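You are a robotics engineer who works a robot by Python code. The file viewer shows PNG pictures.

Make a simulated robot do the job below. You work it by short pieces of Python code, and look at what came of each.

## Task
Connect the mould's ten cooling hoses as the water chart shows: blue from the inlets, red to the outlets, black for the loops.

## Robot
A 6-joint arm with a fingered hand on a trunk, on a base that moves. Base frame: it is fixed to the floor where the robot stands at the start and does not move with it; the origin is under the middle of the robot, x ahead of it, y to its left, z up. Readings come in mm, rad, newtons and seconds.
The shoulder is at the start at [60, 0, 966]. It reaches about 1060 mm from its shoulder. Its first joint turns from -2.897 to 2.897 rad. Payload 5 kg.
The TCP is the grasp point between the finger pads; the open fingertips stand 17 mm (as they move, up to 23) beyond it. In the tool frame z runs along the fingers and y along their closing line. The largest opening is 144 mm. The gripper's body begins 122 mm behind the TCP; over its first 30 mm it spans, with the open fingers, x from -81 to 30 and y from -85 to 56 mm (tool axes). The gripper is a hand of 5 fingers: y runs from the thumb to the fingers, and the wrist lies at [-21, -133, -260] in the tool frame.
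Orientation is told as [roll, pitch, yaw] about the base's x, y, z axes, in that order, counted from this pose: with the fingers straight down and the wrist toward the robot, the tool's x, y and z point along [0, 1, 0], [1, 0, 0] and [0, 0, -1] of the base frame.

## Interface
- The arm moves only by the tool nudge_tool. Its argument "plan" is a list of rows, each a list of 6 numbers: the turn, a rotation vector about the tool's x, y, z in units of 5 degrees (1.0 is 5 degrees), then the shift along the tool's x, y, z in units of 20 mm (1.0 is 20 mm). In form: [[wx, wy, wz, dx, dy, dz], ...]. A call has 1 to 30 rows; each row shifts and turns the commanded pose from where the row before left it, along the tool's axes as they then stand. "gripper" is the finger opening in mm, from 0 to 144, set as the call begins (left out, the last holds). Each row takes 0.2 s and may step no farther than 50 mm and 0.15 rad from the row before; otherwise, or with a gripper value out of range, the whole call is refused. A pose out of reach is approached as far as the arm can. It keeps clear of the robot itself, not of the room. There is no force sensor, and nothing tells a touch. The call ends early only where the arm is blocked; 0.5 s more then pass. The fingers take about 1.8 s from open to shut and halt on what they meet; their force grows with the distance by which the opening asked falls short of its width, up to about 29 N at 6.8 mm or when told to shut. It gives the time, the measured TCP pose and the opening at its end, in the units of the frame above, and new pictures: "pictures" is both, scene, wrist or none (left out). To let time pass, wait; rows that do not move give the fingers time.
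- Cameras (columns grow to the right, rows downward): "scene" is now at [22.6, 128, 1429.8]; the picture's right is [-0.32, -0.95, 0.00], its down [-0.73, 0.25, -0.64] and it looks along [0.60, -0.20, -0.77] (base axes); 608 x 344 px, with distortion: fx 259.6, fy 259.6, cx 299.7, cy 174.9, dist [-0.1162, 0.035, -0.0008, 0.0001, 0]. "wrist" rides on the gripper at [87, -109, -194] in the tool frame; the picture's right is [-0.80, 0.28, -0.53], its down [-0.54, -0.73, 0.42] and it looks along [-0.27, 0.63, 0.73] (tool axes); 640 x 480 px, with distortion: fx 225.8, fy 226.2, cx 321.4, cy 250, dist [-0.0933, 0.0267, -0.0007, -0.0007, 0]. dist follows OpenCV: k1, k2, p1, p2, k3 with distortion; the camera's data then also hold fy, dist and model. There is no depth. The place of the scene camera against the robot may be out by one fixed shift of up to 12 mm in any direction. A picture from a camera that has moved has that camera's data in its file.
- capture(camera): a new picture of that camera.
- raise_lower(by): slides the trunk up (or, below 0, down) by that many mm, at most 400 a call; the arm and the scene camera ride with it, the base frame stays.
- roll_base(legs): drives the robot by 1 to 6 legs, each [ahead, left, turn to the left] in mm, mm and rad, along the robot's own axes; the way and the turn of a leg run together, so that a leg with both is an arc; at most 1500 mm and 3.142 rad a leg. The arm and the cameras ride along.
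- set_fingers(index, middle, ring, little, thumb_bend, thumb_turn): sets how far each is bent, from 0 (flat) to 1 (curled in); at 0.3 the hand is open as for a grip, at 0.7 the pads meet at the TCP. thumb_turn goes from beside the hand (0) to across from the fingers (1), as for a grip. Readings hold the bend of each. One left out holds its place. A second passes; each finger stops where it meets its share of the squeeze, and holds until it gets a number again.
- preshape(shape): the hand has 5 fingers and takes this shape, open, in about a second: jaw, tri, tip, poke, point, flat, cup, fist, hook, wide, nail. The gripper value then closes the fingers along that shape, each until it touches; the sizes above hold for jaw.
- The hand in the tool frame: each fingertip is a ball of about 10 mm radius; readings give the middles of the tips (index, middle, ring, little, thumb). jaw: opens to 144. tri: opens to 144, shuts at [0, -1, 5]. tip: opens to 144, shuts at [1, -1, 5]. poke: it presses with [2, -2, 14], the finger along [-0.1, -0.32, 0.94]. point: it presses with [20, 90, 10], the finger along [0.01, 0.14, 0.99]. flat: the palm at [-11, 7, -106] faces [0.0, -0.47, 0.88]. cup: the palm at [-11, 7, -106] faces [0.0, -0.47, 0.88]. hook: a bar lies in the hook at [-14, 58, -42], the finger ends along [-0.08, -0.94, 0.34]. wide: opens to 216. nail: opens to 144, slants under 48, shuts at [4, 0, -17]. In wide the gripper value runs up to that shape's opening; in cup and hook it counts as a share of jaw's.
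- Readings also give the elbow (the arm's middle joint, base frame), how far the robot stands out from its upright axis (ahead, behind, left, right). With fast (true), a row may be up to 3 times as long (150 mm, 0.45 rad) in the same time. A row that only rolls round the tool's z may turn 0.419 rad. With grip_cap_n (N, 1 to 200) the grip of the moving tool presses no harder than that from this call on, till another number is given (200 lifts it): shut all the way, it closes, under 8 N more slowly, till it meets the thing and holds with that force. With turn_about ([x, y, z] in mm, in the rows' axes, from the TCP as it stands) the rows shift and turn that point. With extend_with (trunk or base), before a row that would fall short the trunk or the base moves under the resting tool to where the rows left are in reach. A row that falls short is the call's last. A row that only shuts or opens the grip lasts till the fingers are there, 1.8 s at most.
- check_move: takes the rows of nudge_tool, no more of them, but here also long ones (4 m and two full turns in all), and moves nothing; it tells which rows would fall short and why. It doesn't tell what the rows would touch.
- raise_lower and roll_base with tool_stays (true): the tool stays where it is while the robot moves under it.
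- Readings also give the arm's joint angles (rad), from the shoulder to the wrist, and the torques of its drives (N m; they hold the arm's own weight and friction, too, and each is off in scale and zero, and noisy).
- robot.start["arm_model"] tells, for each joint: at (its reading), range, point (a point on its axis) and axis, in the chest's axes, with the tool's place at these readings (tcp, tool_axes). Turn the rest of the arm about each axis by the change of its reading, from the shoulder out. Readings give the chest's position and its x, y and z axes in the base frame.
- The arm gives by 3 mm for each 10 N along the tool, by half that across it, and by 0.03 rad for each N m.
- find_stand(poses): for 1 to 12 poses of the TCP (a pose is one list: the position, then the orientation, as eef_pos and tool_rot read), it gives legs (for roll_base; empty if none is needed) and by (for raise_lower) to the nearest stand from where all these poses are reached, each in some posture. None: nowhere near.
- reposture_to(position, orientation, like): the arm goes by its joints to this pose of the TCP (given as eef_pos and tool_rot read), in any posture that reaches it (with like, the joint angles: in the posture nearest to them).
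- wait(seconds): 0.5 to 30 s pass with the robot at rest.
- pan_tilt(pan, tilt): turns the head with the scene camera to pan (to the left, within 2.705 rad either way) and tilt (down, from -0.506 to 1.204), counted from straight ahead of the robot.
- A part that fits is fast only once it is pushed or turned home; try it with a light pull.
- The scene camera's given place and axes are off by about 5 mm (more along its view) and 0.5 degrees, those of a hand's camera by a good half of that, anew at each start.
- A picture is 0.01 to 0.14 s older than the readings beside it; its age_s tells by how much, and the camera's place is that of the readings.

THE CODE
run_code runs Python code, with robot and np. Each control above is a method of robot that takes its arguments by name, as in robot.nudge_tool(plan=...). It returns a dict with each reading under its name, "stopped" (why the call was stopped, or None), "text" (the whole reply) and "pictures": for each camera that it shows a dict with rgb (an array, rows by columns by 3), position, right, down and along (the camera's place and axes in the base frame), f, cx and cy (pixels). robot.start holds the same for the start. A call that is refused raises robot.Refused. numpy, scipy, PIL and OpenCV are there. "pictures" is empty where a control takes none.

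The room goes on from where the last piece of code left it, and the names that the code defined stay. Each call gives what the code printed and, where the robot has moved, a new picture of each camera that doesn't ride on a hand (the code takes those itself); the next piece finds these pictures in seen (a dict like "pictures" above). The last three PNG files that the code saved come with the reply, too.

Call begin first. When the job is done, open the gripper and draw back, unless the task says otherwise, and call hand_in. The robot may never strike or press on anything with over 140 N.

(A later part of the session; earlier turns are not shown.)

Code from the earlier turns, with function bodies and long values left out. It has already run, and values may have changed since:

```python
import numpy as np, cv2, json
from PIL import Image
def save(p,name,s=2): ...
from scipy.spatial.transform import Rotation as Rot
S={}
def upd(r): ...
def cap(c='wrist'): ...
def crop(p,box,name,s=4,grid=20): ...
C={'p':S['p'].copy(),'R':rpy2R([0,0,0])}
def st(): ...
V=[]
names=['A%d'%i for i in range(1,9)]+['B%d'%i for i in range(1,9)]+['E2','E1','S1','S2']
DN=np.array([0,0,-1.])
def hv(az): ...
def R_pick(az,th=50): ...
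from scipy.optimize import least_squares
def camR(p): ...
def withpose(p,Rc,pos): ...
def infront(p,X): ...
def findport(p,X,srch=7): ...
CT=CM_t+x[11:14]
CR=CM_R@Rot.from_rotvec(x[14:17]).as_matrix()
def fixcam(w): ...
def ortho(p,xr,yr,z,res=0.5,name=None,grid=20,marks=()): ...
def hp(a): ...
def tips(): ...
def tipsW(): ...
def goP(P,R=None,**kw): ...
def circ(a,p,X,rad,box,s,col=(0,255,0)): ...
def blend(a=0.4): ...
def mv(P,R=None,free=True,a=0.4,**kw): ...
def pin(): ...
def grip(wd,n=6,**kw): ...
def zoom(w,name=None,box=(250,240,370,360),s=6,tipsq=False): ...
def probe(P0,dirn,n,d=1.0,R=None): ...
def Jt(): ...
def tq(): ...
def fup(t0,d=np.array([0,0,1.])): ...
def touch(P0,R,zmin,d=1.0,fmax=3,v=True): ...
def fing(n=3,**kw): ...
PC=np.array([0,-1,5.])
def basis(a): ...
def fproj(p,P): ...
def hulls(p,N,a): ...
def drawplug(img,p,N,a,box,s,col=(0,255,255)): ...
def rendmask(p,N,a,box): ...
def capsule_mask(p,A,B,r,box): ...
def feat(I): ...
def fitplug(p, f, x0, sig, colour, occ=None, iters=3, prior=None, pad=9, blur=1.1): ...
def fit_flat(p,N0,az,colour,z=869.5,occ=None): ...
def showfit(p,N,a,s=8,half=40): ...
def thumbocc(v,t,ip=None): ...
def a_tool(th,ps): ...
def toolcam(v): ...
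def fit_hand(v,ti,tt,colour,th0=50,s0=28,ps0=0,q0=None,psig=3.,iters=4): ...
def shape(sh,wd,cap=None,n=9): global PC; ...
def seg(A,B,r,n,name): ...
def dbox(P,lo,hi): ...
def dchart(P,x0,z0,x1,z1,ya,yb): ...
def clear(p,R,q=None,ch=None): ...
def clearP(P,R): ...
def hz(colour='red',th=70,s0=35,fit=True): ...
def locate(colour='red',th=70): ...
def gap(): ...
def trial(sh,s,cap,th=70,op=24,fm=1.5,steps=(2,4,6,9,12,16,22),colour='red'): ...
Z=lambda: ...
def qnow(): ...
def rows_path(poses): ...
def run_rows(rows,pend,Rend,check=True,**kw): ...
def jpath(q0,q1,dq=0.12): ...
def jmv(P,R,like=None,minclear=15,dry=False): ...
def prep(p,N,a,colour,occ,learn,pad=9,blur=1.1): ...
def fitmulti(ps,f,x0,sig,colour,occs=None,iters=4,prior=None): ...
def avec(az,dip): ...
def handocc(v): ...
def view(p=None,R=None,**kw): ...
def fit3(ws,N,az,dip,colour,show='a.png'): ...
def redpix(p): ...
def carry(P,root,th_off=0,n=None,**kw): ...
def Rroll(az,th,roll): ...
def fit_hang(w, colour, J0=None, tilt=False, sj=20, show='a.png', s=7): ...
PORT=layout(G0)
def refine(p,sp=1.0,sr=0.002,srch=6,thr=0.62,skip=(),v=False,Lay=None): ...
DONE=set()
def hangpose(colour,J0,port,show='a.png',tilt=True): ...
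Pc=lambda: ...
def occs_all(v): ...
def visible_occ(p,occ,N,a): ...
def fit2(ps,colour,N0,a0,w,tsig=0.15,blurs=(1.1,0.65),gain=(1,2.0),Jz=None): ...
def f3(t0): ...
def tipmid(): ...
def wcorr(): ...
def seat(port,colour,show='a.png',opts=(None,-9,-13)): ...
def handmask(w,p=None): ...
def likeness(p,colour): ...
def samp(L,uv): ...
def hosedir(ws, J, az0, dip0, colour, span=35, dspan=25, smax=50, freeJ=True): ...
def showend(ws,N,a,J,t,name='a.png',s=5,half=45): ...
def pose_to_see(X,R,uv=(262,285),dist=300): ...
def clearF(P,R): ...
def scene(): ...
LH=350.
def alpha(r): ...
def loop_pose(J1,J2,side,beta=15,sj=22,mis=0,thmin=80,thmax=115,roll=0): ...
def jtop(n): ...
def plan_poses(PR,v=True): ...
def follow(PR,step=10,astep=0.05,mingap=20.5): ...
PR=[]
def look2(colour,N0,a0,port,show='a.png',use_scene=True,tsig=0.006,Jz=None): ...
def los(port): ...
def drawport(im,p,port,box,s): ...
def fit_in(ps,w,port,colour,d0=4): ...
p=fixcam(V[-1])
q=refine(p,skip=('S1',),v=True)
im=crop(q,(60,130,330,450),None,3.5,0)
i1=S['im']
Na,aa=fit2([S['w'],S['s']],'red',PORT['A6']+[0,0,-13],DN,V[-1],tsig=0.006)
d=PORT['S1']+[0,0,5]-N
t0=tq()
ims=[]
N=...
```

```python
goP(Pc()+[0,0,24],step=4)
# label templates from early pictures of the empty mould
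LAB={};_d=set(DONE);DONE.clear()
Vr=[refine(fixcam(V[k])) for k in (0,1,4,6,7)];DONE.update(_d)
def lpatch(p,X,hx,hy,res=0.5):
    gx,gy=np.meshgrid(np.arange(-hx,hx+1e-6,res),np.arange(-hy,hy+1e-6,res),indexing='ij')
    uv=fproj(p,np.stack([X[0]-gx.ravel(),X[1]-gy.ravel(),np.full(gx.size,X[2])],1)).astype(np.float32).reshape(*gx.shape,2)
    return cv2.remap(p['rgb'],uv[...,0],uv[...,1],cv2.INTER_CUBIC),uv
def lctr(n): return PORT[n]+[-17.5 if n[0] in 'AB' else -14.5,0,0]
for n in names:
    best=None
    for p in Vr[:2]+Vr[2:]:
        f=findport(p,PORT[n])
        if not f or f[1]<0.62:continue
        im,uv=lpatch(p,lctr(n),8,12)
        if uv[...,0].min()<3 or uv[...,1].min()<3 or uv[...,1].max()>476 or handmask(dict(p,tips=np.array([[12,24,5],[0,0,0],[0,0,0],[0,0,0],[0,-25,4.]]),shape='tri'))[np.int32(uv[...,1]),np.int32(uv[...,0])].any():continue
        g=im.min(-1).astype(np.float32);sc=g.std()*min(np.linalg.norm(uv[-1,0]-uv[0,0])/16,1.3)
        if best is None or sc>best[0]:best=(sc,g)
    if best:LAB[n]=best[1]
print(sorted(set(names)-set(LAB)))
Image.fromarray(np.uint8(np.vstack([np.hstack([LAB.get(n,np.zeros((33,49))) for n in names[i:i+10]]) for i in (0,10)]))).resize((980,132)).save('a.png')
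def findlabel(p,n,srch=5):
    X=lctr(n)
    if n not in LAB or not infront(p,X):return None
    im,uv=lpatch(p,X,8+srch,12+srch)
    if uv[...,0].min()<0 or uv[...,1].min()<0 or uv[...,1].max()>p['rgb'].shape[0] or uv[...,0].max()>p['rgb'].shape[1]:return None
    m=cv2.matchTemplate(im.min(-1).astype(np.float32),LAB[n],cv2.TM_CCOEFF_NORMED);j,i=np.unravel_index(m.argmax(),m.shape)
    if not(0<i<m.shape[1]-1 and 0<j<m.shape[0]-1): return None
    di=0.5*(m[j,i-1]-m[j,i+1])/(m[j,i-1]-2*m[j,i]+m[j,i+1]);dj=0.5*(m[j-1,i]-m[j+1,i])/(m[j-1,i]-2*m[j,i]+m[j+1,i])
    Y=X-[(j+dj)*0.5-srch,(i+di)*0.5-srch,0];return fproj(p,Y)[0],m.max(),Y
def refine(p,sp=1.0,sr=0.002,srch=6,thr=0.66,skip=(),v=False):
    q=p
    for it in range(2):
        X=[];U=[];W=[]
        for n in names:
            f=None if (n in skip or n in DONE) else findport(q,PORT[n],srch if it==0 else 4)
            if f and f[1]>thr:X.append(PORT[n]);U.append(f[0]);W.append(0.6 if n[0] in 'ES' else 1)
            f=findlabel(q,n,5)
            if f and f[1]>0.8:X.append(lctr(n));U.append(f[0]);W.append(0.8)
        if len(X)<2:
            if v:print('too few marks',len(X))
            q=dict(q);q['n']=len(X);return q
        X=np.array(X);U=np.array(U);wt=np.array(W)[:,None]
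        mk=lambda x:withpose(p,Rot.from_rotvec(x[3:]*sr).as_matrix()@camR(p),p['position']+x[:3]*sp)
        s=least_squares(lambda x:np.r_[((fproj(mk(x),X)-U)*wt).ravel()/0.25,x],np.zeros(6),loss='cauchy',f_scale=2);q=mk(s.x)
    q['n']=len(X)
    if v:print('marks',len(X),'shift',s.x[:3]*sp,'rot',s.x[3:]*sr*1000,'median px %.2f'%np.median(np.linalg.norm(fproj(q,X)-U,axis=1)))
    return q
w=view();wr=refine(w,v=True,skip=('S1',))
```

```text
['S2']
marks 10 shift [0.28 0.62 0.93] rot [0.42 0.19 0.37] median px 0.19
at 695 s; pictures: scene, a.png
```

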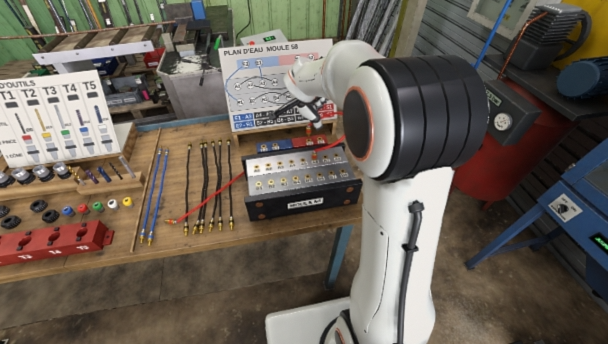

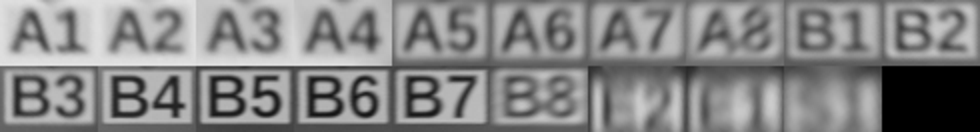

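```python
for n in names[16:]: LAB.pop(n,None)
wr=refine(w,skip=('S1',))
for n in names[16:]: LAB[n]=lpatch(wr,lctr(n),8,12)[0].min(-1).astype(np.float32)
def snap(port=None):
    w=cap(); w['tp']=S['p'].copy(); w['tR']=S['R'].copy();w['tips']=tips().copy();w['shape']=S['r']['shape']
    return refine(fixcam(w),skip=(port,))
def settle(t=0.5): upd(robot.wait(seconds=t))
def midcam(wr):   # midpoint of the tips and the tool's y, by the registered camera
    t=wr['tips'];Rw=camR(wr)@CR.T;return wr['position']+Rw@((t[0]+t[4])/2-CT),Rw
def fit_vert(wr,colour,N0=None,dep=None,sj=22):
    m,Rw=midcam(wr);c=wr['position'];xh=Rw[:,0].copy();xh[2]=0;xh/=np.linalg.norm(xh)
    if N0 is None:   # coarse search over the swivel's place
        best=None
        for s_ in (14,19,24,29,34):
            for dz in (-14,-7,0,7):
                N=m+s_*xh+[0,0,dz-48];g,wn=prep(wr,N,DN,colour,occs_all(wr),False);M=rendmask
                r=g(N,DN);r0=g(N+[0,0,3000],DN);sc=(r**2).sum()-(r0**2).sum()
                if best is None or sc<best[0]:best=(sc,N)
        N0=best[1]
    u=(N0-c)/np.linalg.norm(N0-c);e1,e2=basis(u);d0=np.linalg.norm(N0-c) if dep is None else dep
    for it in range(2):
        f=lambda x:(c+u*d0+x[0]*e1+x[1]*e2,DN)
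        x,e=fitmulti([wr],f,[0,0],[.5,.5],colour,[occs_all(wr)],iters=3);N=f(x)[0];u=(N-c)/np.linalg.norm(N-c);e1,e2=basis(u)
        if dep is not None: break
        J=N+[0,0,48];uj=(J-c)/np.linalg.norm(J-c);J=c+uj*((m-c)@Rw[:,1])/(uj@Rw[:,1]);N=J-[0,0,48];d0=np.linalg.norm(N-c);u=(N-c)/d0;e1,e2=basis(u)
    N=c+u*d0
    if dep is None:
        f=lambda x:(c+u*d0+x[0]*e1+x[1]*e2,DN);x,e=fitmulti([wr],f,[0,0],[.5,.5],colour,[occs_all(wr)],iters=3);N=f(x)[0]
    return N,e
def mktemplate(wr,N):
    c=np.int32(fproj(wr,N+[0,0,32])[0]-22);box=np.r_[c,c+44];M=rendmask(wr,N,DN,box)
    top=capsule_mask(wr,N+[0,0,30],N+[0,0,40],11,box)
    m=cv2.erode(((M[...,:3].sum(-1)>0.5)&(top>0.5)).astype(np.uint8),np.ones((2,2),np.uint8)).astype(np.float32)
    F=feat(cv2.GaussianBlur(wr['rgb'].astype(np.float32),(0,0),0.7));ax=fproj(wr,[N+[0,0,30],N+[0,0,31]]);ax=ax[1]-ax[0]
    ys,xs=np.nonzero(m);return dict(xy=np.stack([xs+box[0],ys+box[1]],1).astype(float),F=F[ys+box[1],xs+box[0]],ax=ax)
def track(T,wr):
    F=feat(cv2.GaussianBlur(wr['rgb'].astype(np.float32),(0,0),0.7));W=np.array([1,1,.6])
    cost=lambda d:(((samp(F,T['xy']+d)-T['F'])*W)**2).sum()
    best=min((cost(np.array([a,b])),a,b) for a in np.arange(-4,9.) for b in np.arange(-4,5.));d=np.array(best[1:])
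    for st_ in (0.4,0.15,0.06):
        best=min((cost(d+[a,b]),*(d+[a,b])) for a in np.arange(-2,3)*st_ for b in np.arange(-2,3)*st_);d=np.array(best[1:])
    ax=T['ax'];n=np.array([-ax[1],ax[0]])/np.linalg.norm(ax)
    return d@ax/(ax@ax),d@n   # mm up along the plug, px across
def descend(T,Nrel,port,zmin,step=1.2,thr=1.0,v=True):
    # Nrel: free-hanging nose relative to the camera; goes down until the plug is held back by thr mm
    log=[]
    for k in range(30):
        goP(Pc()+[0,0,-step],quiet=True);wr=snap(port);up,ac=track(T,wr);Nf=wr['position']+Nrel-PORT[port];log.append((Nf[2],up,ac))
        if up>thr or Nf[2]<zmin:break
    if v:print(' '.join('%.1f:%.1f/%.1f'%l for l in log))
    return wr,Nf,up
def pic(wr,N,port=None,a=DN,s=5,half=40,both=True):
    c=np.int32(fproj(wr,N-24*a)[0]-half);box=np.r_[c,c+2*half];im=np.uint8(np.clip(crop(wr,box,None,s,0)*1.25,0,255));im2=im.copy();drawplug(im2,wr,N,a,box,s)
    if port:drawport(im2,wr,port,box,s)
    return np.hstack([im,im2]) if both else im
settle();wr=snap('S1');N,e=fit_vert(wr,'red');print(N-PORT['S1'],e,N+[0,0,48]-midcam(wr)[0]);i1=pic(wr,N,'S1')
tgt=PORT['S1']+[2,14,9];goP(Pc()+tgt-N,step=4);settle();wr=snap('S1');N,e=fit_vert(wr,'red',tgt);print(N-PORT['S1'],e)
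T=mktemplate(wr,N);Nrel=N-wr['position'];i2=pic(wr,N,'S1')
wr2,Nf,up=descend(T,Nrel,'S1',-9)
Image.fromarray(np.hstack([i1,i2])).save('a.png')
```

```text
[ 2.4   2.25 16.48] 0.1616714745759964 [ -2.01  18.11 -10.65]
[ 1.71 12.63  7.88] 0.1805480271577835
6.5:0.5/-0.4 5.9:0.3/-0.0 3.5:0.6/-0.3 3.2:0.6/-0.6 2.2:0.2/0.3 1.1:0.2/0.2 0.2:0.8/-0.1 -0.4:1.2/-0.2
at 706 s; pictures: scene, a.png
```

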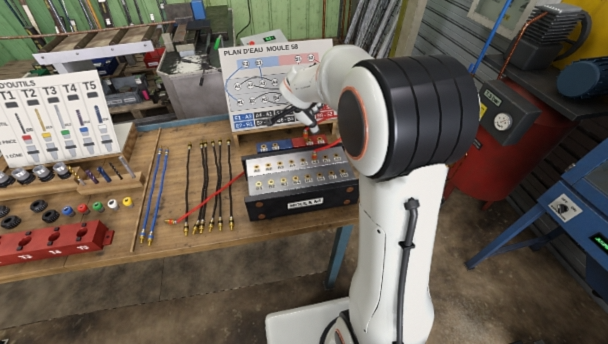

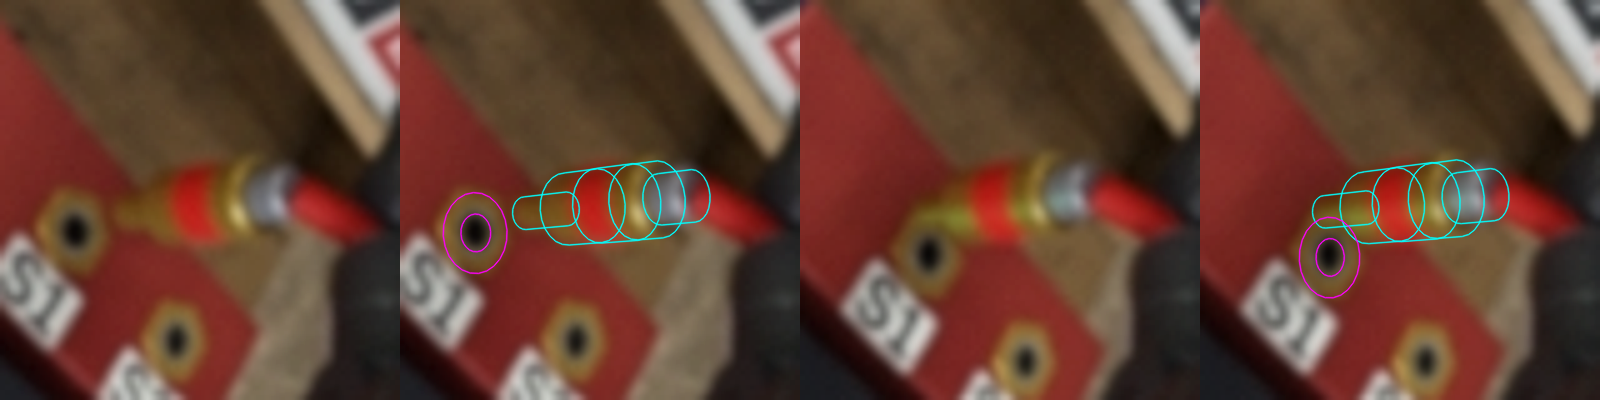

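```python
Nrel=Nrel*(1+0.6/abs(Nrel[2]))
def centre(T,Nrel,port,h=4,tol=0.45,n=5):
    for k in range(n):
        settle();wr=snap(port);up,ac=track(T,wr);e=wr['position']+Nrel-PORT[port]
        # allow for any shift of the plug in the picture
        if abs(up)>0.8 or abs(ac)>0.6: print('  plug shifted in hand: up %.1f across %.1f'%(up,ac))
        if np.hypot(e[0],e[1])<tol and abs(e[2]-h)<2.5:break
        goP(Pc()+[-e[0],-e[1],h-e[2] if abs(e[2]-h)>1.5 else 0],step=4,quiet=True)
    print('centred',e,k);return wr
goP(Pc()+[0,0,5],step=3);wr=centre(T,Nrel,'S1');i1=pic(wr,wr['position']+Nrel,'S1')
wr2,Nf,up=descend(T,Nrel,'S1',-9,thr=1.3);print(Nf)
Image.fromarray(np.hstack([i1,pic(wr2,PORT['S1']+Nf+[0,0,up],'S1')])).save('a.png')
```

```text
centred [-0.76 -0.06  3.35] 4
1.8:0.2/-0.2 0.6:0.1/-0.1 -0.5:0.6/-0.3 -1.6:0.6/-0.0 -2.5:0.7/-0.0 -3.3:0.7/-0.1 -4.6:1.8/-0.5
[ 0.15 -0.26 -4.57]
at 720 s; pictures: scene, a.png
```

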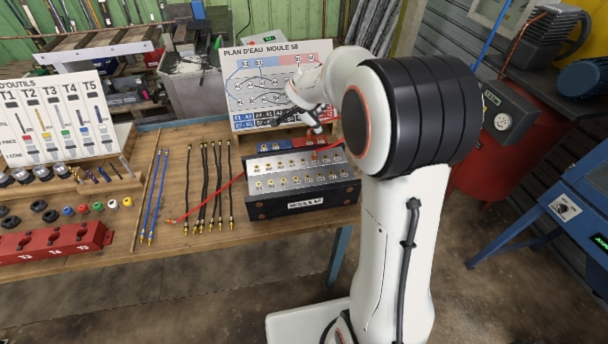

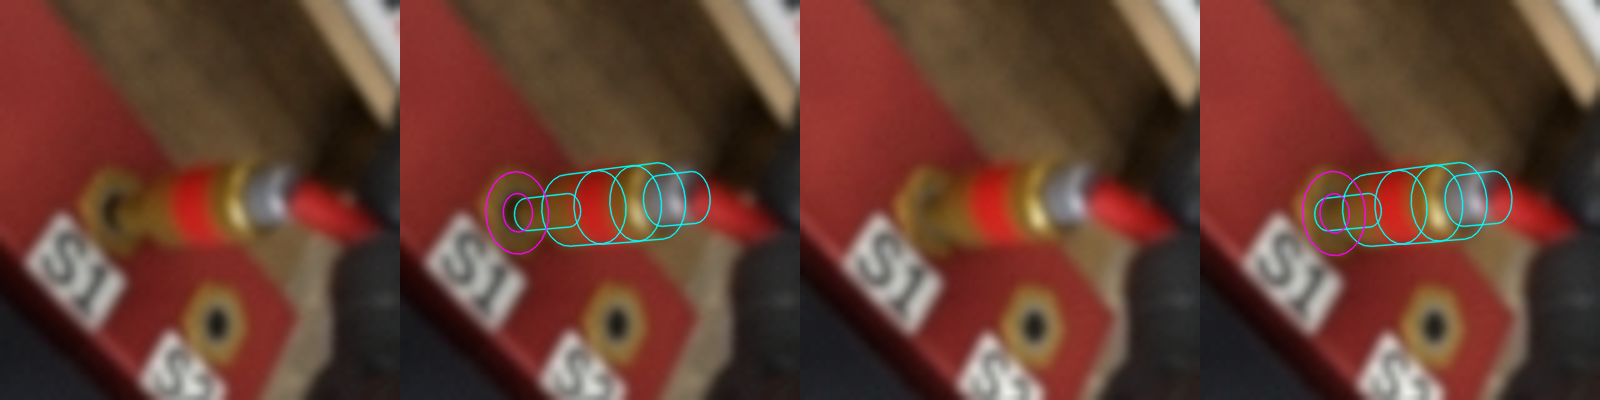

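```python
t0=tq()
for k in range(4):
    goP(Pc()+[0,0,-2.5],quiet=True);wr=snap('S1');up,ac=track(T,wr);Nf=wr['position']+Nrel-PORT['S1'];print(Nf,'depth %.1f across %.1f'%(-(Nf[2]+up),ac),f3(t0),'%.1f'%gap())
goP(Pc()+[0,0,8],step=2,quiet=True);wr=snap('S1');up,ac=track(T,wr);Nf=wr['position']+Nrel-PORT['S1'];print(Nf,'depth %.1f across %.1f'%(-(Nf[2]+up),ac),f3(t0))
ims=[pic(wr,PORT['S1']+[0,0,-4],'S1')]
grip(9,n=6,grip_cap_n=15);settle();wr=snap('S1');print(gap());ims.append(pic(wr,PORT['S1']+[0,0,-4],'S1'))
Image.fromarray(np.hstack(ims)).save('a.png')
```

```text
[ 0.3  -0.6  -5.62] depth 3.2 across -0.7 [-0.33  0.49  1.2 ] 21.6
[ 0.76  0.33 -7.12] depth 3.8 across -0.6 [ 0.62 -0.13  1.97] 21.6
[ 1.03  0.41 -9.49] depth 5.2 across -0.9 [-0.56  0.79  3.62] 21.6
[  0.42   0.44 -12.98] depth 4.9 across -1.8 [0.32 0.13 1.94] 21.9
[ 0.33  0.63 -8.2 ] depth 5.2 across -0.9 [ 1.23 -0.68 -3.87]
31.691639275998334
at 726 s; pictures: scene, a.png
```

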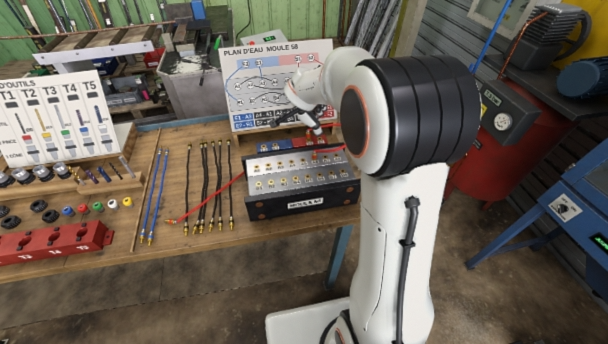

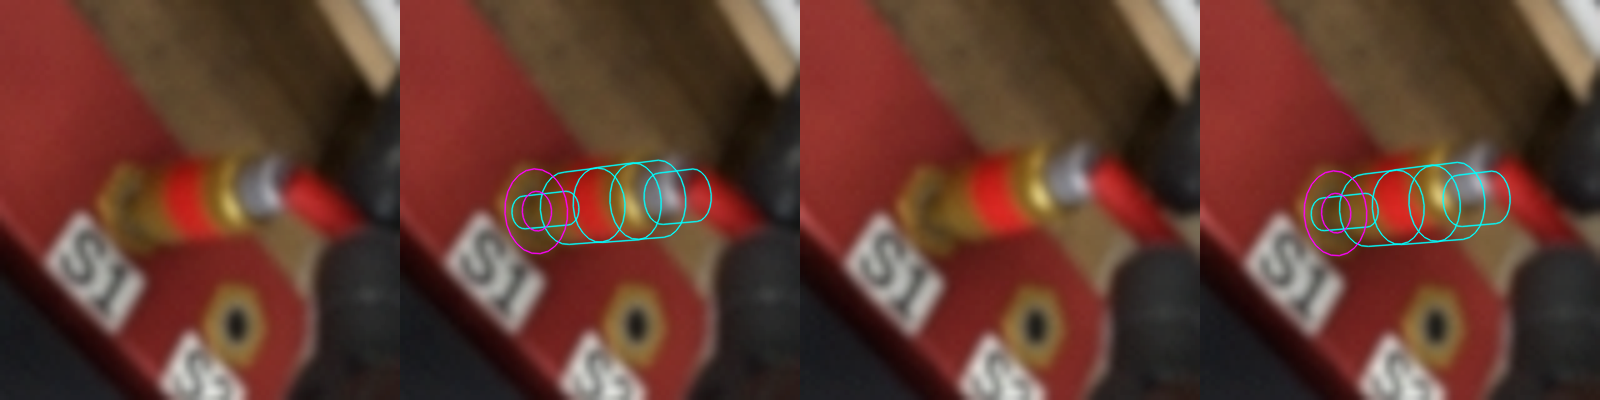

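```python
def press(port,az,colour,th=92,off=(0,0),fmax=27,roll=0,back=1.5):
    R=Rroll(az,th,roll);T=PORT[port]-back*hv(az)+[off[0],off[1],0]
    grip(0,n=6,grip_cap_n=200)
    mv(T+[0,0,82],R);mv(T+[0,0,68],R);settle()
    for k in range(2):
        wr=snap(port);m=midcam(wr)[0];d=T+[0,0,63]-m;goP(Pc()+d,quiet=True);settle()
    wr=snap(port);m=midcam(wr)[0];bias=m-tipmid();i0=pic(wr,PORT[port]+[0,0,-4],port)
    goP(Pc()+[0,0,-1.5]);t0=tq();goP(Pc()+[0,0,-1]);t0=(t0+tq())/2;log=[]
    for k in range(24):
        goP(Pc()+[0,0,-2],quiet=True);F=f3(t0);e=tipmid()+bias-PORT[port];log.append((e[2],F[2]))
        if F[2]>fmax or e[2]<39 or np.hypot(F[0],F[1])>9 or gap()>24:break
    print(port,'press',' '.join('%.1f/%.0f'%l for l in log),'F',F,'xy',e[:2],'gap %.1f'%gap())
    z=Pc()[2];goP([Pc()[0],Pc()[1],PORT[port][2]+62],step=5,quiet=True);mv(T+[0,0,78]-22*hv(az),Rroll(az,max(th,100),roll));settle()
    wr=snap(port);f=lambda x:(PORT[port]+[0,0,x[0]],DN);x,e=fitmulti([wr],f,[-10],[.6],colour,[handocc(wr)]);print(port,'depth %.1f'%-x[0],'e %.2f'%e)
    Image.fromarray(np.hstack([i0,pic(wr,PORT[port]+[0,0,-13],port)])).save('a.png');return -x[0]
grip(16,n=3);mv(Pc()-40*C['R'][:,2],step=8);mv(Pc()+[0,0,15],R_pick(105,95))
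settle();wr=snap('S1');Ni,ai=fit_in([wr],wr,'S1','red');Image.fromarray(pic(wr,Ni,'S1',ai)).save('b.png')
```

```text
in-bore fit: depth 10.9 tilt [-19.09   5.97] e 0.206
at 730 s; pictures: scene, b.png
```

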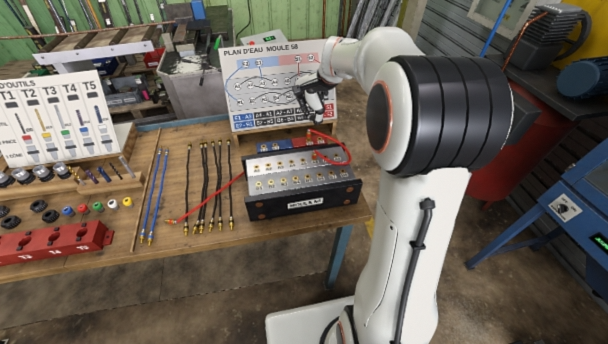

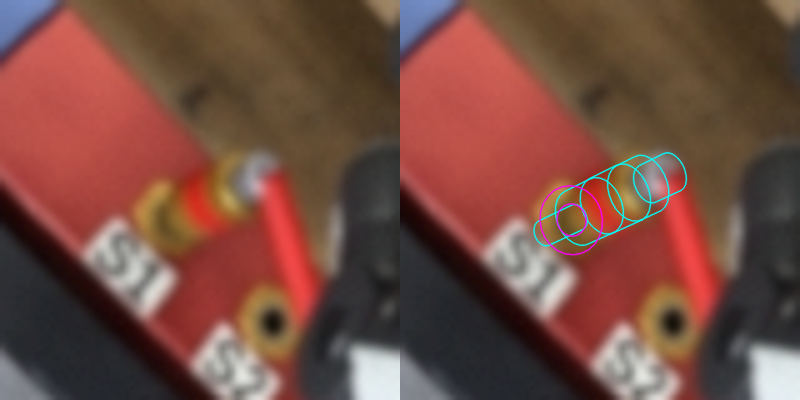

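```python
def lean(port,colour,depth=5,wr=None):
    if wr is None: settle();wr=snap(port)
    def f(x):
        a=np.array([x[0],x[1],-1.]);a/=np.linalg.norm(a);return PORT[port]+a*depth,a
    x,e=fitmulti([wr],f,[0,0],[.02,.02],colour,[occs_all(wr)]);N,a=f(x);top=(N-48*a-PORT[port]);print('lean: top at',top,'e %.2f'%e);return top[:2],wr,N,a
top,wr,Ni,ai=lean('S1','red',wr=wr)
press('S1',105,'red',off=top*0.7)
```

```text
lean: top at [ 6.03 -1.4  42.55] e 0.22
S1 press 58.4/-0 57.6/1 55.6/3 56.0/4 54.0/6 53.2/6 51.8/9 51.6/12 51.2/15 51.5/17 51.3/20 50.9/23 47.7/21 47.6/25 45.1/22 44.0/25 43.9/27 43.5/30 F [-5.44  2.13 29.84] xy [ 1.82 -0.45] gap 14.9
S1 depth 12.1 e 0.24
at 751 s; pictures: scene, a.png
```

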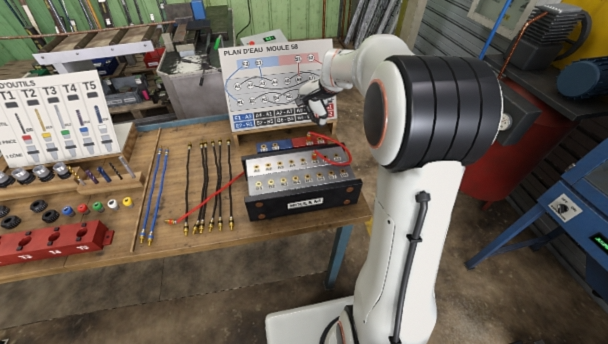

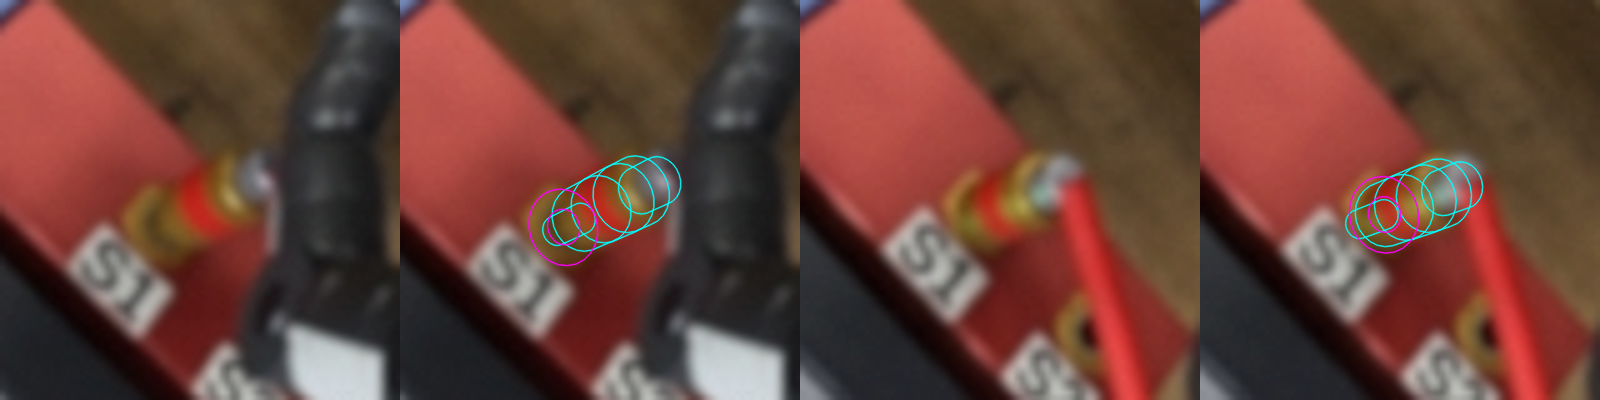

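```python
DONE.add('S1');grip(18,n=3)
mv([520,-330,1130],R_pick(90,80));
mv([540,-420,1100],R_pick(90,60));w=view();wr=refine(w,v=True)
s=scene();crop(s,(130,110,390,250),'b.png',5)
ortho(wr,(340,640),(-560,-140),975,0.5,'a.png',grid=40);
```

```text
marks 27 shift [ 0.58 -0.4   1.42] rot [1.54 0.06 2.1 ] median px 0.09
at 756 s; pictures: scene, b.png, a.png
```

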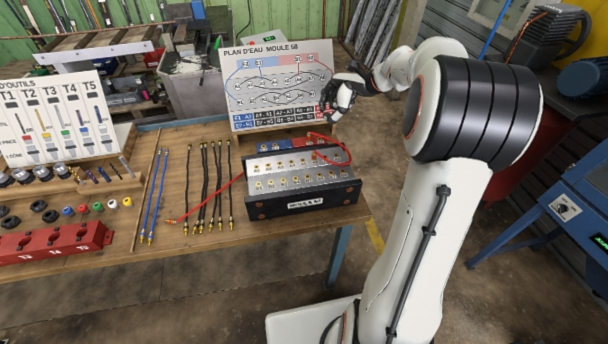

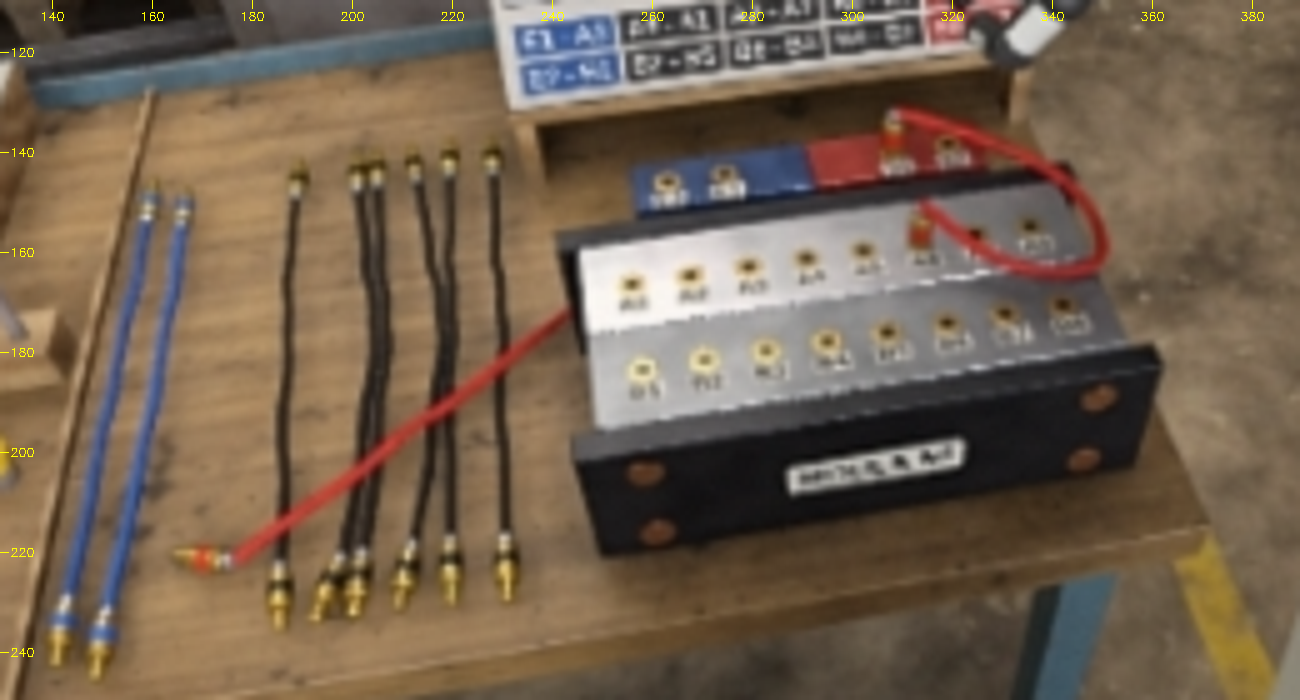

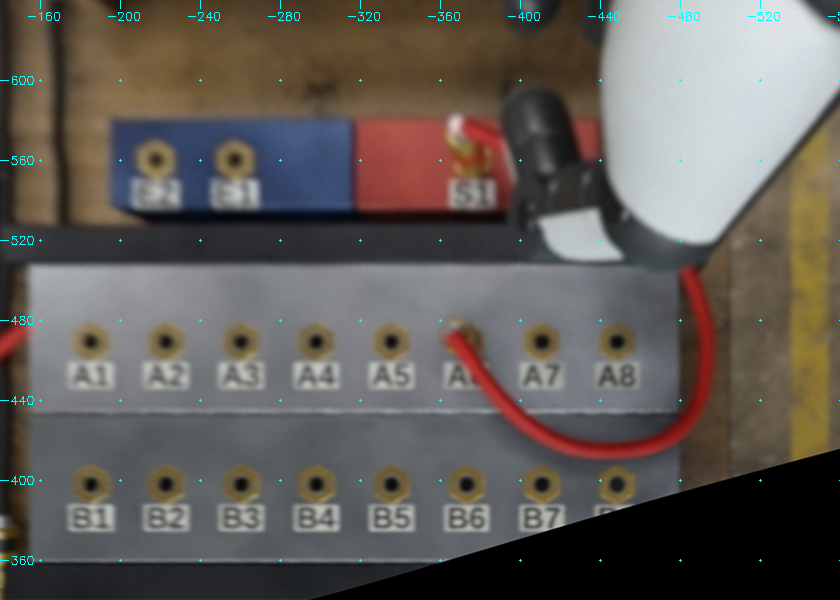

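```python
def topview(X,az=90,z=1110,th=60):
    R=R_pick(az,th);P=np.array([X[0],X[1],0.])-R@(CT-PC);P[2]=z;return P,R
P,R=topview(PORT['S2']+[-5,-10,0]);print(P,clearP(P,R),clearF(P,R));mv(P,R);w=view();wr=refine(w,v=True)
ortho(wr,(420,620),(-540,-320),985,0.3,'a.png',grid=20,marks=[PORT['S2'],PORT['A7'],PORT['A8']]);print(wr['position'])
```

```text
[ 666.05 -407.42 1110.  ] ((64.8, 'wchart', 'idx'), array([ 0.33,  0.66,  1.16,  0.5 ,  1.09, -0.81]), np.float64(0.0)) (np.float64(136.3), 'manifold')
marks 6 shift [ 0.49 -0.35  2.65] rot [ 0.83 -0.1   1.83] median px 0.13
[ 556.91 -425.45 1304.66]
at 759 s; pictures: scene, a.png
```

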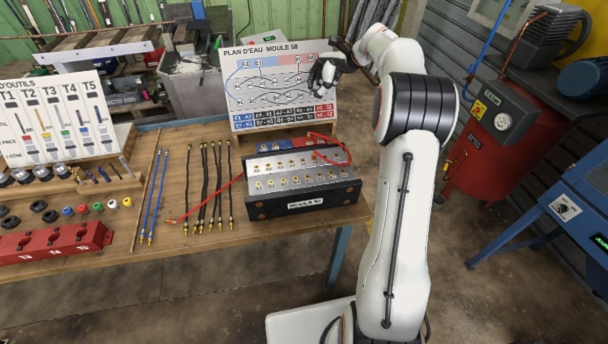

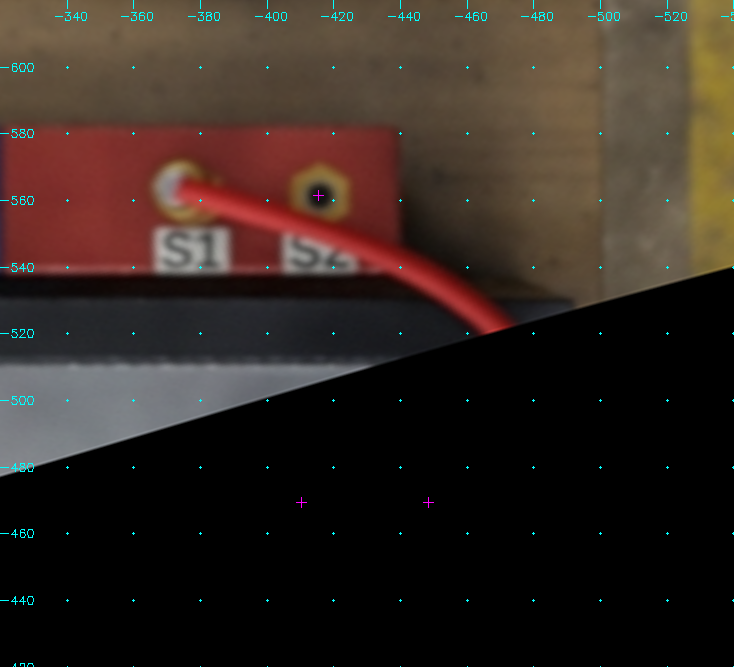

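```python
def cview():
    w=view();w['tp']=0.5*(S['p']+C['p']);return fixcam(dict(V[-1],tp=w['tp']))
def endviews(J0,az,z,offs=((-25,-35),(-25,150)),th=85,reg=False):
    n=hv(az);yv=np.cross(DN,n);ws=[]
    for k,(a,b) in enumerate(offs):
        P=np.array([J0[0],J0[1],z])+a*n+(b+55*(k==0))*yv*(1 if k else 1);R=R_pick(az,th)
        cl=clearP(P,R);assert cl[0][0]>20 and clearF(P,R)[0]>45,(cl,clearF(P,R))
        mv(P,R);w=cview();ws.append(refine(w) if reg else w)
    return ws
mv([560,-330,1130],R_pick(90,80));mv([420,0,1100],R_pick(110,85))
jmv([400,70,1000],R_pick(144,85));st()
ws=endviews([375,88],144,960)
Image.fromarray(np.hstack([ortho(w,(320,460),(10,170),874,0.3,grid=20) for w in ws])).save('a.png')
```

```text
t 766.0 p [401.2  67.8 981.3] cmd [401.6  68.5 982. ] rot [0.089, 0.005, 0.94] dR [-0.  0. -0.] w 18.3 q [-0.552, 0.344, 0.0, 1.81, 0.515, 0.578, -1.021]
at 769 s; pictures: scene, a.png
```

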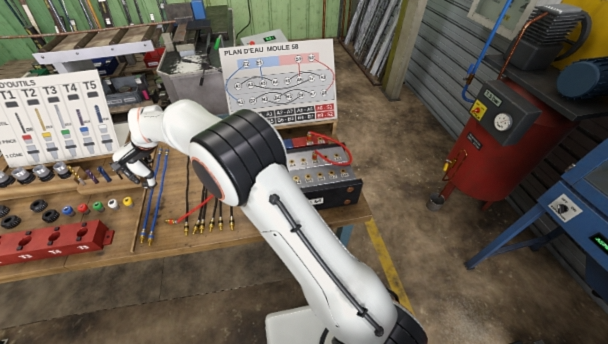

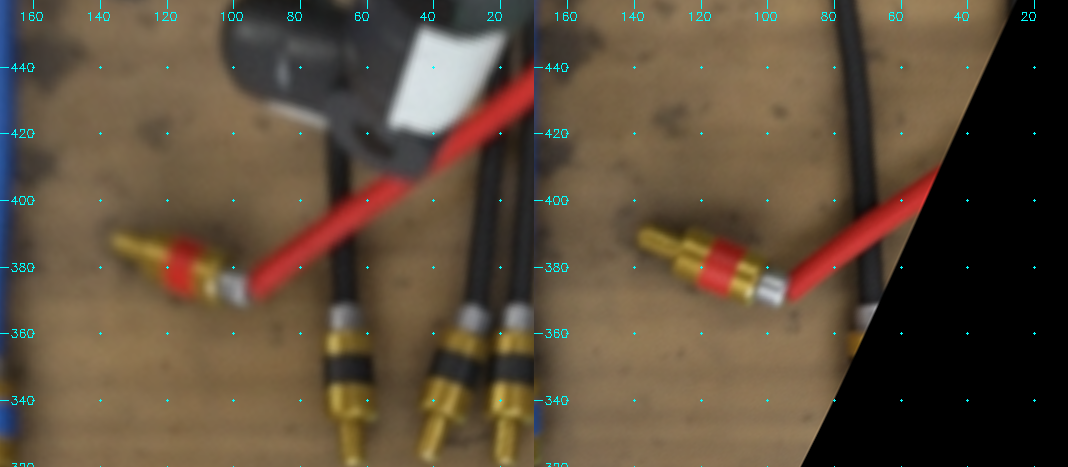

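```python
x=fit3(ws,[389.5,137.5,867],68,8,'red')
def nailpick(G,az,th=85,zc=872,op=20,cap=6,fm=1.5,zhover=905,full=15):
    R=R_pick(az,th);P=np.array([G[0],G[1],0.])
    if abs(S['r']['grip_width']-op)>2: grip(op,n=5,grip_cap_n=15)
    assert clearP(P+[0,0,zc],R)[0][0]>4,clearP(P+[0,0,zc],R)
    mv(P+[0,0,zc+55],R);mv(P+[0,0,zc+25],R);mv(P+[0,0,zc+13],R);L=touch(P+[0,0,zc+7],R,zc-4,fmax=fm,v=False)
    r=grip(0,n=12,grip_cap_n=cap);g0=gap();z0=pin()[2]
    goP(P+[0,0,z0+5],R,step=3);goP(P+[0,0,z0+11],R,step=4)
    if full:grip(0,n=4,grip_cap_n=full)
    print('touch',np.round(L[-1],1),'gap %.1f -> %.1f'%(g0,gap()));return gap()
G=x[:3]-27*avec(x[3],x[4]);mv([G[0],G[1],960],R_pick(x[3],85));nailpick(G,x[3],op=24,full=8)
```

```text
fit N [390.59 138.11 866.89] az 66.7 dip 9.5 e 0.14
touch [869.  870.7   4.6] gap 34.0 -> 32.6
at 788 s; pictures: scene, a.png
```

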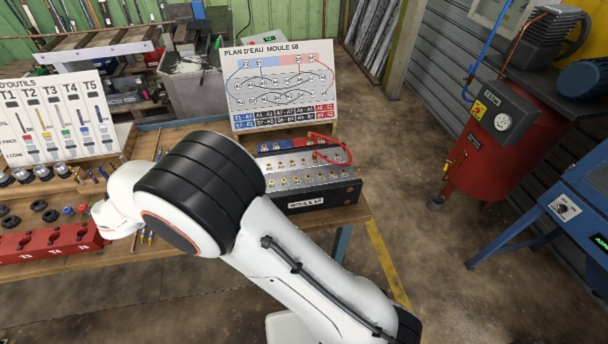

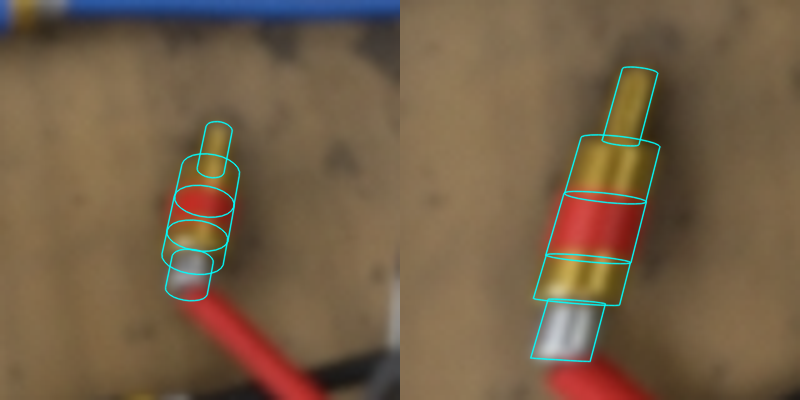

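```python
Jt_=np.array([435,120,0.]);az=90;Gp=Jt_+21*hv(az)
mv([Pc()[0],Pc()[1],900],step=8);mv(Gp+[0,0,900],R_pick(az,85),step=10,astep=0.05);mv(Gp+[0,0,882],step=6);goP(Gp+[0,0,874],step=3);print(gap())
grip(24,n=5,grip_cap_n=15);mv(Gp+[0,0,930],step=10)
ws=endviews([435,120],118,960,offs=((-25,-35),(-25,110)))
x=fit3(ws,np.r_[Jt_[:2]+48*hv(az)[:2],867],az,8,'red',None);J=x[:3]-48*avec(x[3],x[4])
az,dip,J,sc=hosedir(ws,J,118,0,'red',span=15,dspan=9);print(az,dip,J,sc);showend(ws,x[:3],avec(x[3],x[4]),J,avec(az,dip))
```

```text
31.91817663965158
fit N [433.66 167.94 875.82] az 87.1 dip -9.1 e 0.27
109.12910913294719 9.186863239728432 [431.41 120.64 868.32] 0.5145871061644074
at 801 s; pictures: scene, a.png
```

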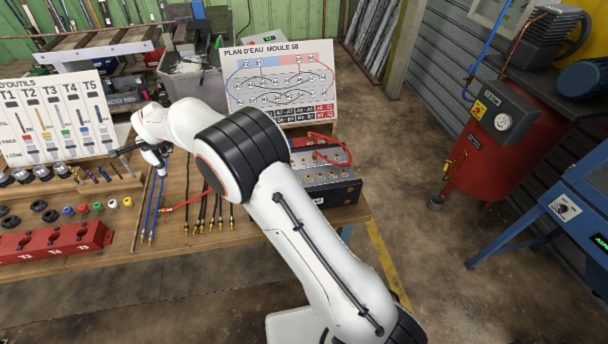

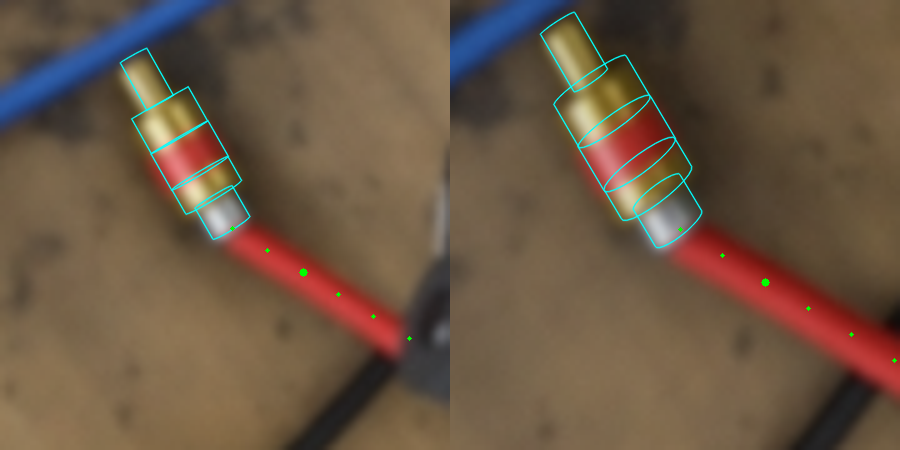

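```python
def hosepick(G,az,th=85,op=16,ztip=None,cap=6,full=15):
    # G: point on the hose's axis; tips go 3 mm above it, or down to the bench
    R=R_pick(az,th);P=np.array([G[0],G[1],0.]);zc=G[2]+3 if ztip is None else ztip
    if abs(S['r']['grip_width']-op)>2: grip(op,n=5,grip_cap_n=15)
    assert clearP(P+[0,0,zc],R)[0][0]>4,clearP(P+[0,0,zc],R)
    mv(P+[0,0,zc+55],R);mv(P+[0,0,zc+25],R);mv(P+[0,0,zc+13],R);L=touch(P+[0,0,zc+6],R,zc+0.1,fmax=1.8,v=False)
    r=grip(0,n=12,grip_cap_n=cap);g0=gap();z0=pin()[2];im=[Z()]
    goP(P+[0,0,z0+5],R,step=3);goP(P+[0,0,z0+11],R,step=4)
    if full:grip(0,n=4,grip_cap_n=full)
    im.append(Z());print('touch',np.round(L[-1],1),'gap %.1f -> %.1f'%(g0,gap()));return im
G=np.array([438.7,99,871.5]);ims=hosepick(G,110)
assert gap()>22
PR=[(np.array(P,float),R_pick(a,th)) for P,a,th in (([442,92,950],112,85),([455,60,1060],118,70),([480,10,1170],120,58),([490,-30,1250],115,50))]
plan_poses(PR);follow(PR,step=14);ims.append(Z());print(gap());Image.fromarray(np.hstack(ims)).save('a.png')
```

```text
touch [874.5 875.4   1.4] gap 25.5 -> 21.9
Traceback (most recent call last):
  File "code101", line 13, in <module>
    assert gap()>22
           ^^^^^^^^
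AssertionError
at 817 s; pictures: scene
```

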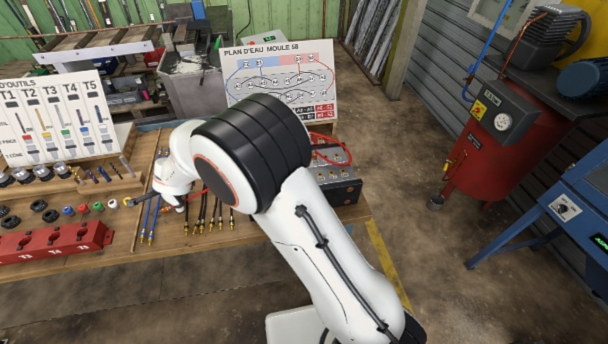

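```python
PR=[(np.array(P,float),R_pick(a,th)) for P,a,th in (([442,92,950],112,82),([455,60,1060],118,65),([480,10,1170],120,50),([490,-30,1250],115,42))]
plan_poses(PR);follow(PR[:2],step=14,mingap=19.5);ims.append(Z());print(gap());follow(PR[2:],step=14,mingap=19.5);ims.append(Z());print(gap());Image.fromarray(np.hstack(ims)).save('a.png');save(V[-1],'b.png',1.2)
```

```text
[442.  92. 950.] [-0.65  0.45  1.79 -0.28  0.28  0.44] 0.000 0.21 (106.8, 'bench', 'thumb') (np.float64(77.1), 'bench')
[ 455.   60. 1060.] [-0.43  0.33  1.75  0.66  0.62 -0.67] 0.000 0.44 (161.8, 'mould', 'palmL') (np.float64(180.9), 'mould')
[ 480.   10. 1170.] [-0.23  0.33  1.57  0.7   1.08 -0.84] 0.000 0.09 (206.4, 'mould', 'curled') (np.float64(221.9), 'mould')
[ 490.  -30. 1250.] [-0.13  0.27  1.51  0.7   1.23 -0.76] 0.000 0.04 (241.3, 'wchart', 'palmL') (np.float64(281.1), 'mould')
11 None
21.930116278761496
21.802293457340678
at 827 s; pictures: scene, a.png, b.png
```

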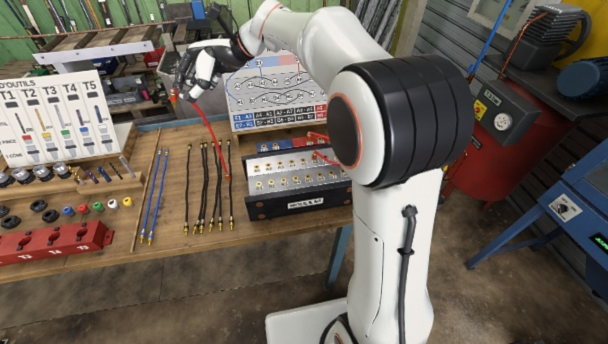

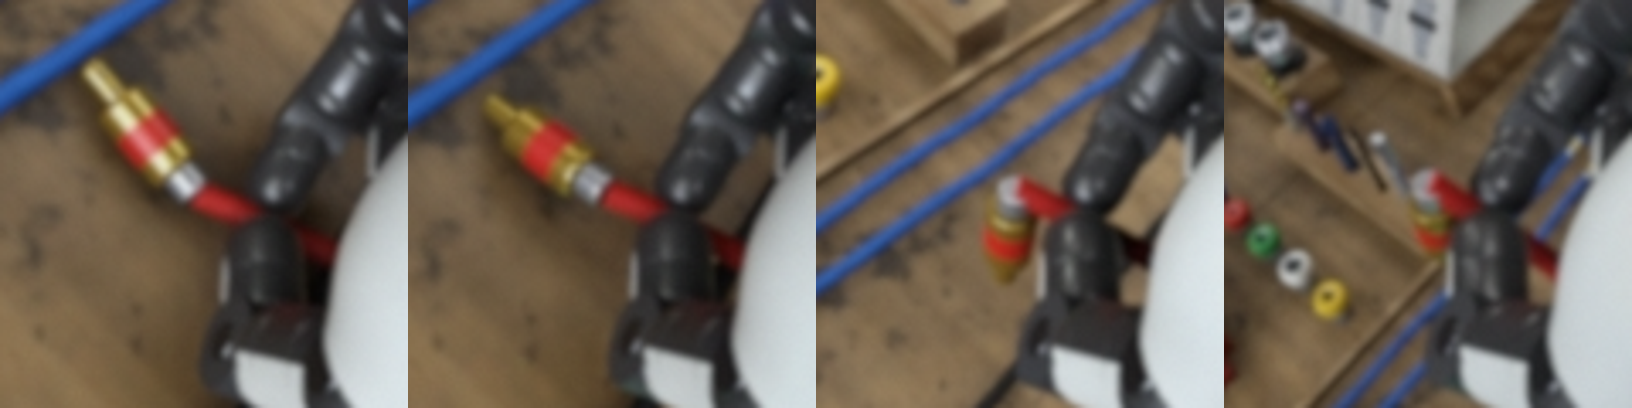

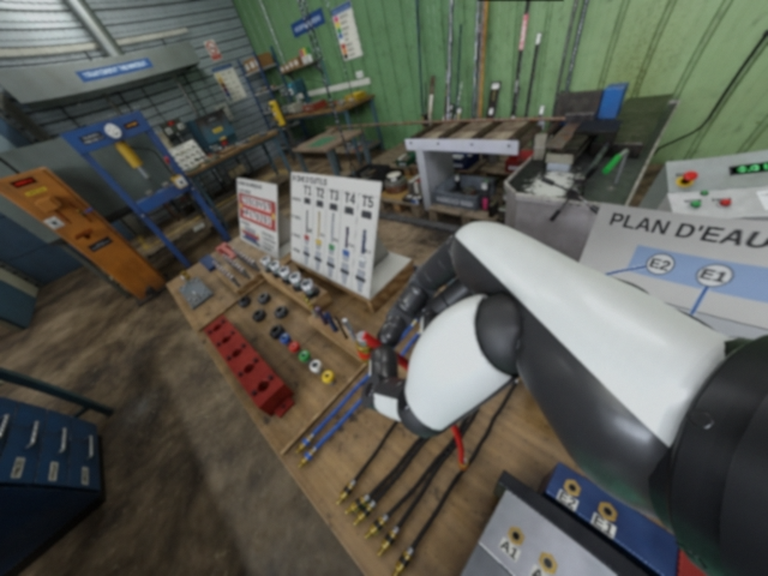

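```python
def lay_path(port,phi,E=None,z_end=1052,sj=21,th_end=98):
    T=PORT[port];d=-hv(phi)
    if E is None: E=T+hv(phi)*((-152.5-T[1])/hv(phi)[1])
    Lin=np.linalg.norm((T-E)[:2]);az=phi-180;out=[]
    rend=np.hypot(Lin-sj,z_end-T[2]);eend=np.degrees(np.arctan2(z_end-T[2],Lin-sj))
    for e,th in ((84,42),(72,46),(60,53),(48,61),(36,72),(25,85)):
        if e<eend+6:continue
        r=max(rend,LH-sj-45/np.sin(np.radians(e))**2)
        out.append((E+r*(np.cos(np.radians(e))*d+np.sin(np.radians(e))*-DN),R_pick(az,th)))
    P=T-sj*d;P[2]=z_end;out.append((P,R_pick(az,th_end)));return out
LP=lay_path('S2',115)
PR=[(np.array(P,float),R_pick(a,42)) for P,a in (([480,-30,1268],75),([470,-40,1268],30),([460,-70,1268],-15),([455,-120,1265],-50))]+LP
plan_poses(PR)
```

```text
[ 480.  -30. 1268.] [-0.37 -0.1   1.9   0.25  0.41  0.55] 0.000 0.37 (273.9, 'mould', 'curled') (np.float64(301.0), 'mould')
[ 470.  -40. 1268.] [-0.78 -0.01  1.81 -1.37  1.18  2.24] 0.000 0.44 (274.5, 'mould', 'curled') (np.float64(294.1), 'mould')
[ 460.  -70. 1268.] [-0.86  0.41  1.27 -1.76  2.24  2.12] 0.000 0.14 (278.8, 'mould', 'curled') (np.float64(287.7), 'mould')
[ 455. -120. 1265.] [-0.58  1.35  0.03 -2.86  2.86 -1.72] 2.871 2.58 (151.2, 'mould', 'upper') (np.float64(281.7), 'mould')
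[ 451. -179. 1253.] [-0.96  2.06  0.03 -2.45  2.31 -3.  ] 2.129 1.28 (-16.5, 'bench', 'forearm') (np.float64(270.0), 'mould')
[ 476. -231. 1239.] [-0.85  2.06  0.03 -2.41  2.27 -3.  ] 2.109 0.06 (-32.5, 'bench', 'forearm') (np.float64(255.1), 'mould')
[ 498. -280. 1215.] [-0.75  2.06  0.03 -2.37  2.25 -3.  ] 2.054 0.05 (-58.0, 'bench', 'forearm') (np.float64(231.1), 'mould')
[ 518. -323. 1180.] [-0.65  2.06  0.03 -2.34  2.24 -3.  ] 2.006 0.05 (-58.0, 'bench', 'forearm') (np.float64(196.5), 'mould')
[ 535. -359. 1136.] [-0.58  2.06  0.03 -2.31  2.24 -3.  ] 1.992 0.04 (-58.0, 'bench', 'forearm') (np.float64(152.6), 'mould')
[ 547. -383. 1090.] [-0.54  2.06  0.03 -2.29  2.25 -3.  ] 2.062 0.02 (-58.0, 'bench', 'forearm') (np.float64(106.1), 'mould')
[ 553. -396. 1052.] [-0.53  2.06  0.03 -2.28  2.26 -3.  ] 2.186 0.01 (-58.0, 'bench', 'forearm') (np.float64(68.0), 'manifold')
36 row 21, 22, 23, 24 (row 21: joint 5 at its end (1 is at the shoulder); short by 9.0 mm and 0.105 rad; the last pose is in reach with the trunk moved by 50.0 mm; with extend_with the robot looks for a place from which the rows are in reach)
at 831 s; pictures: scene
```

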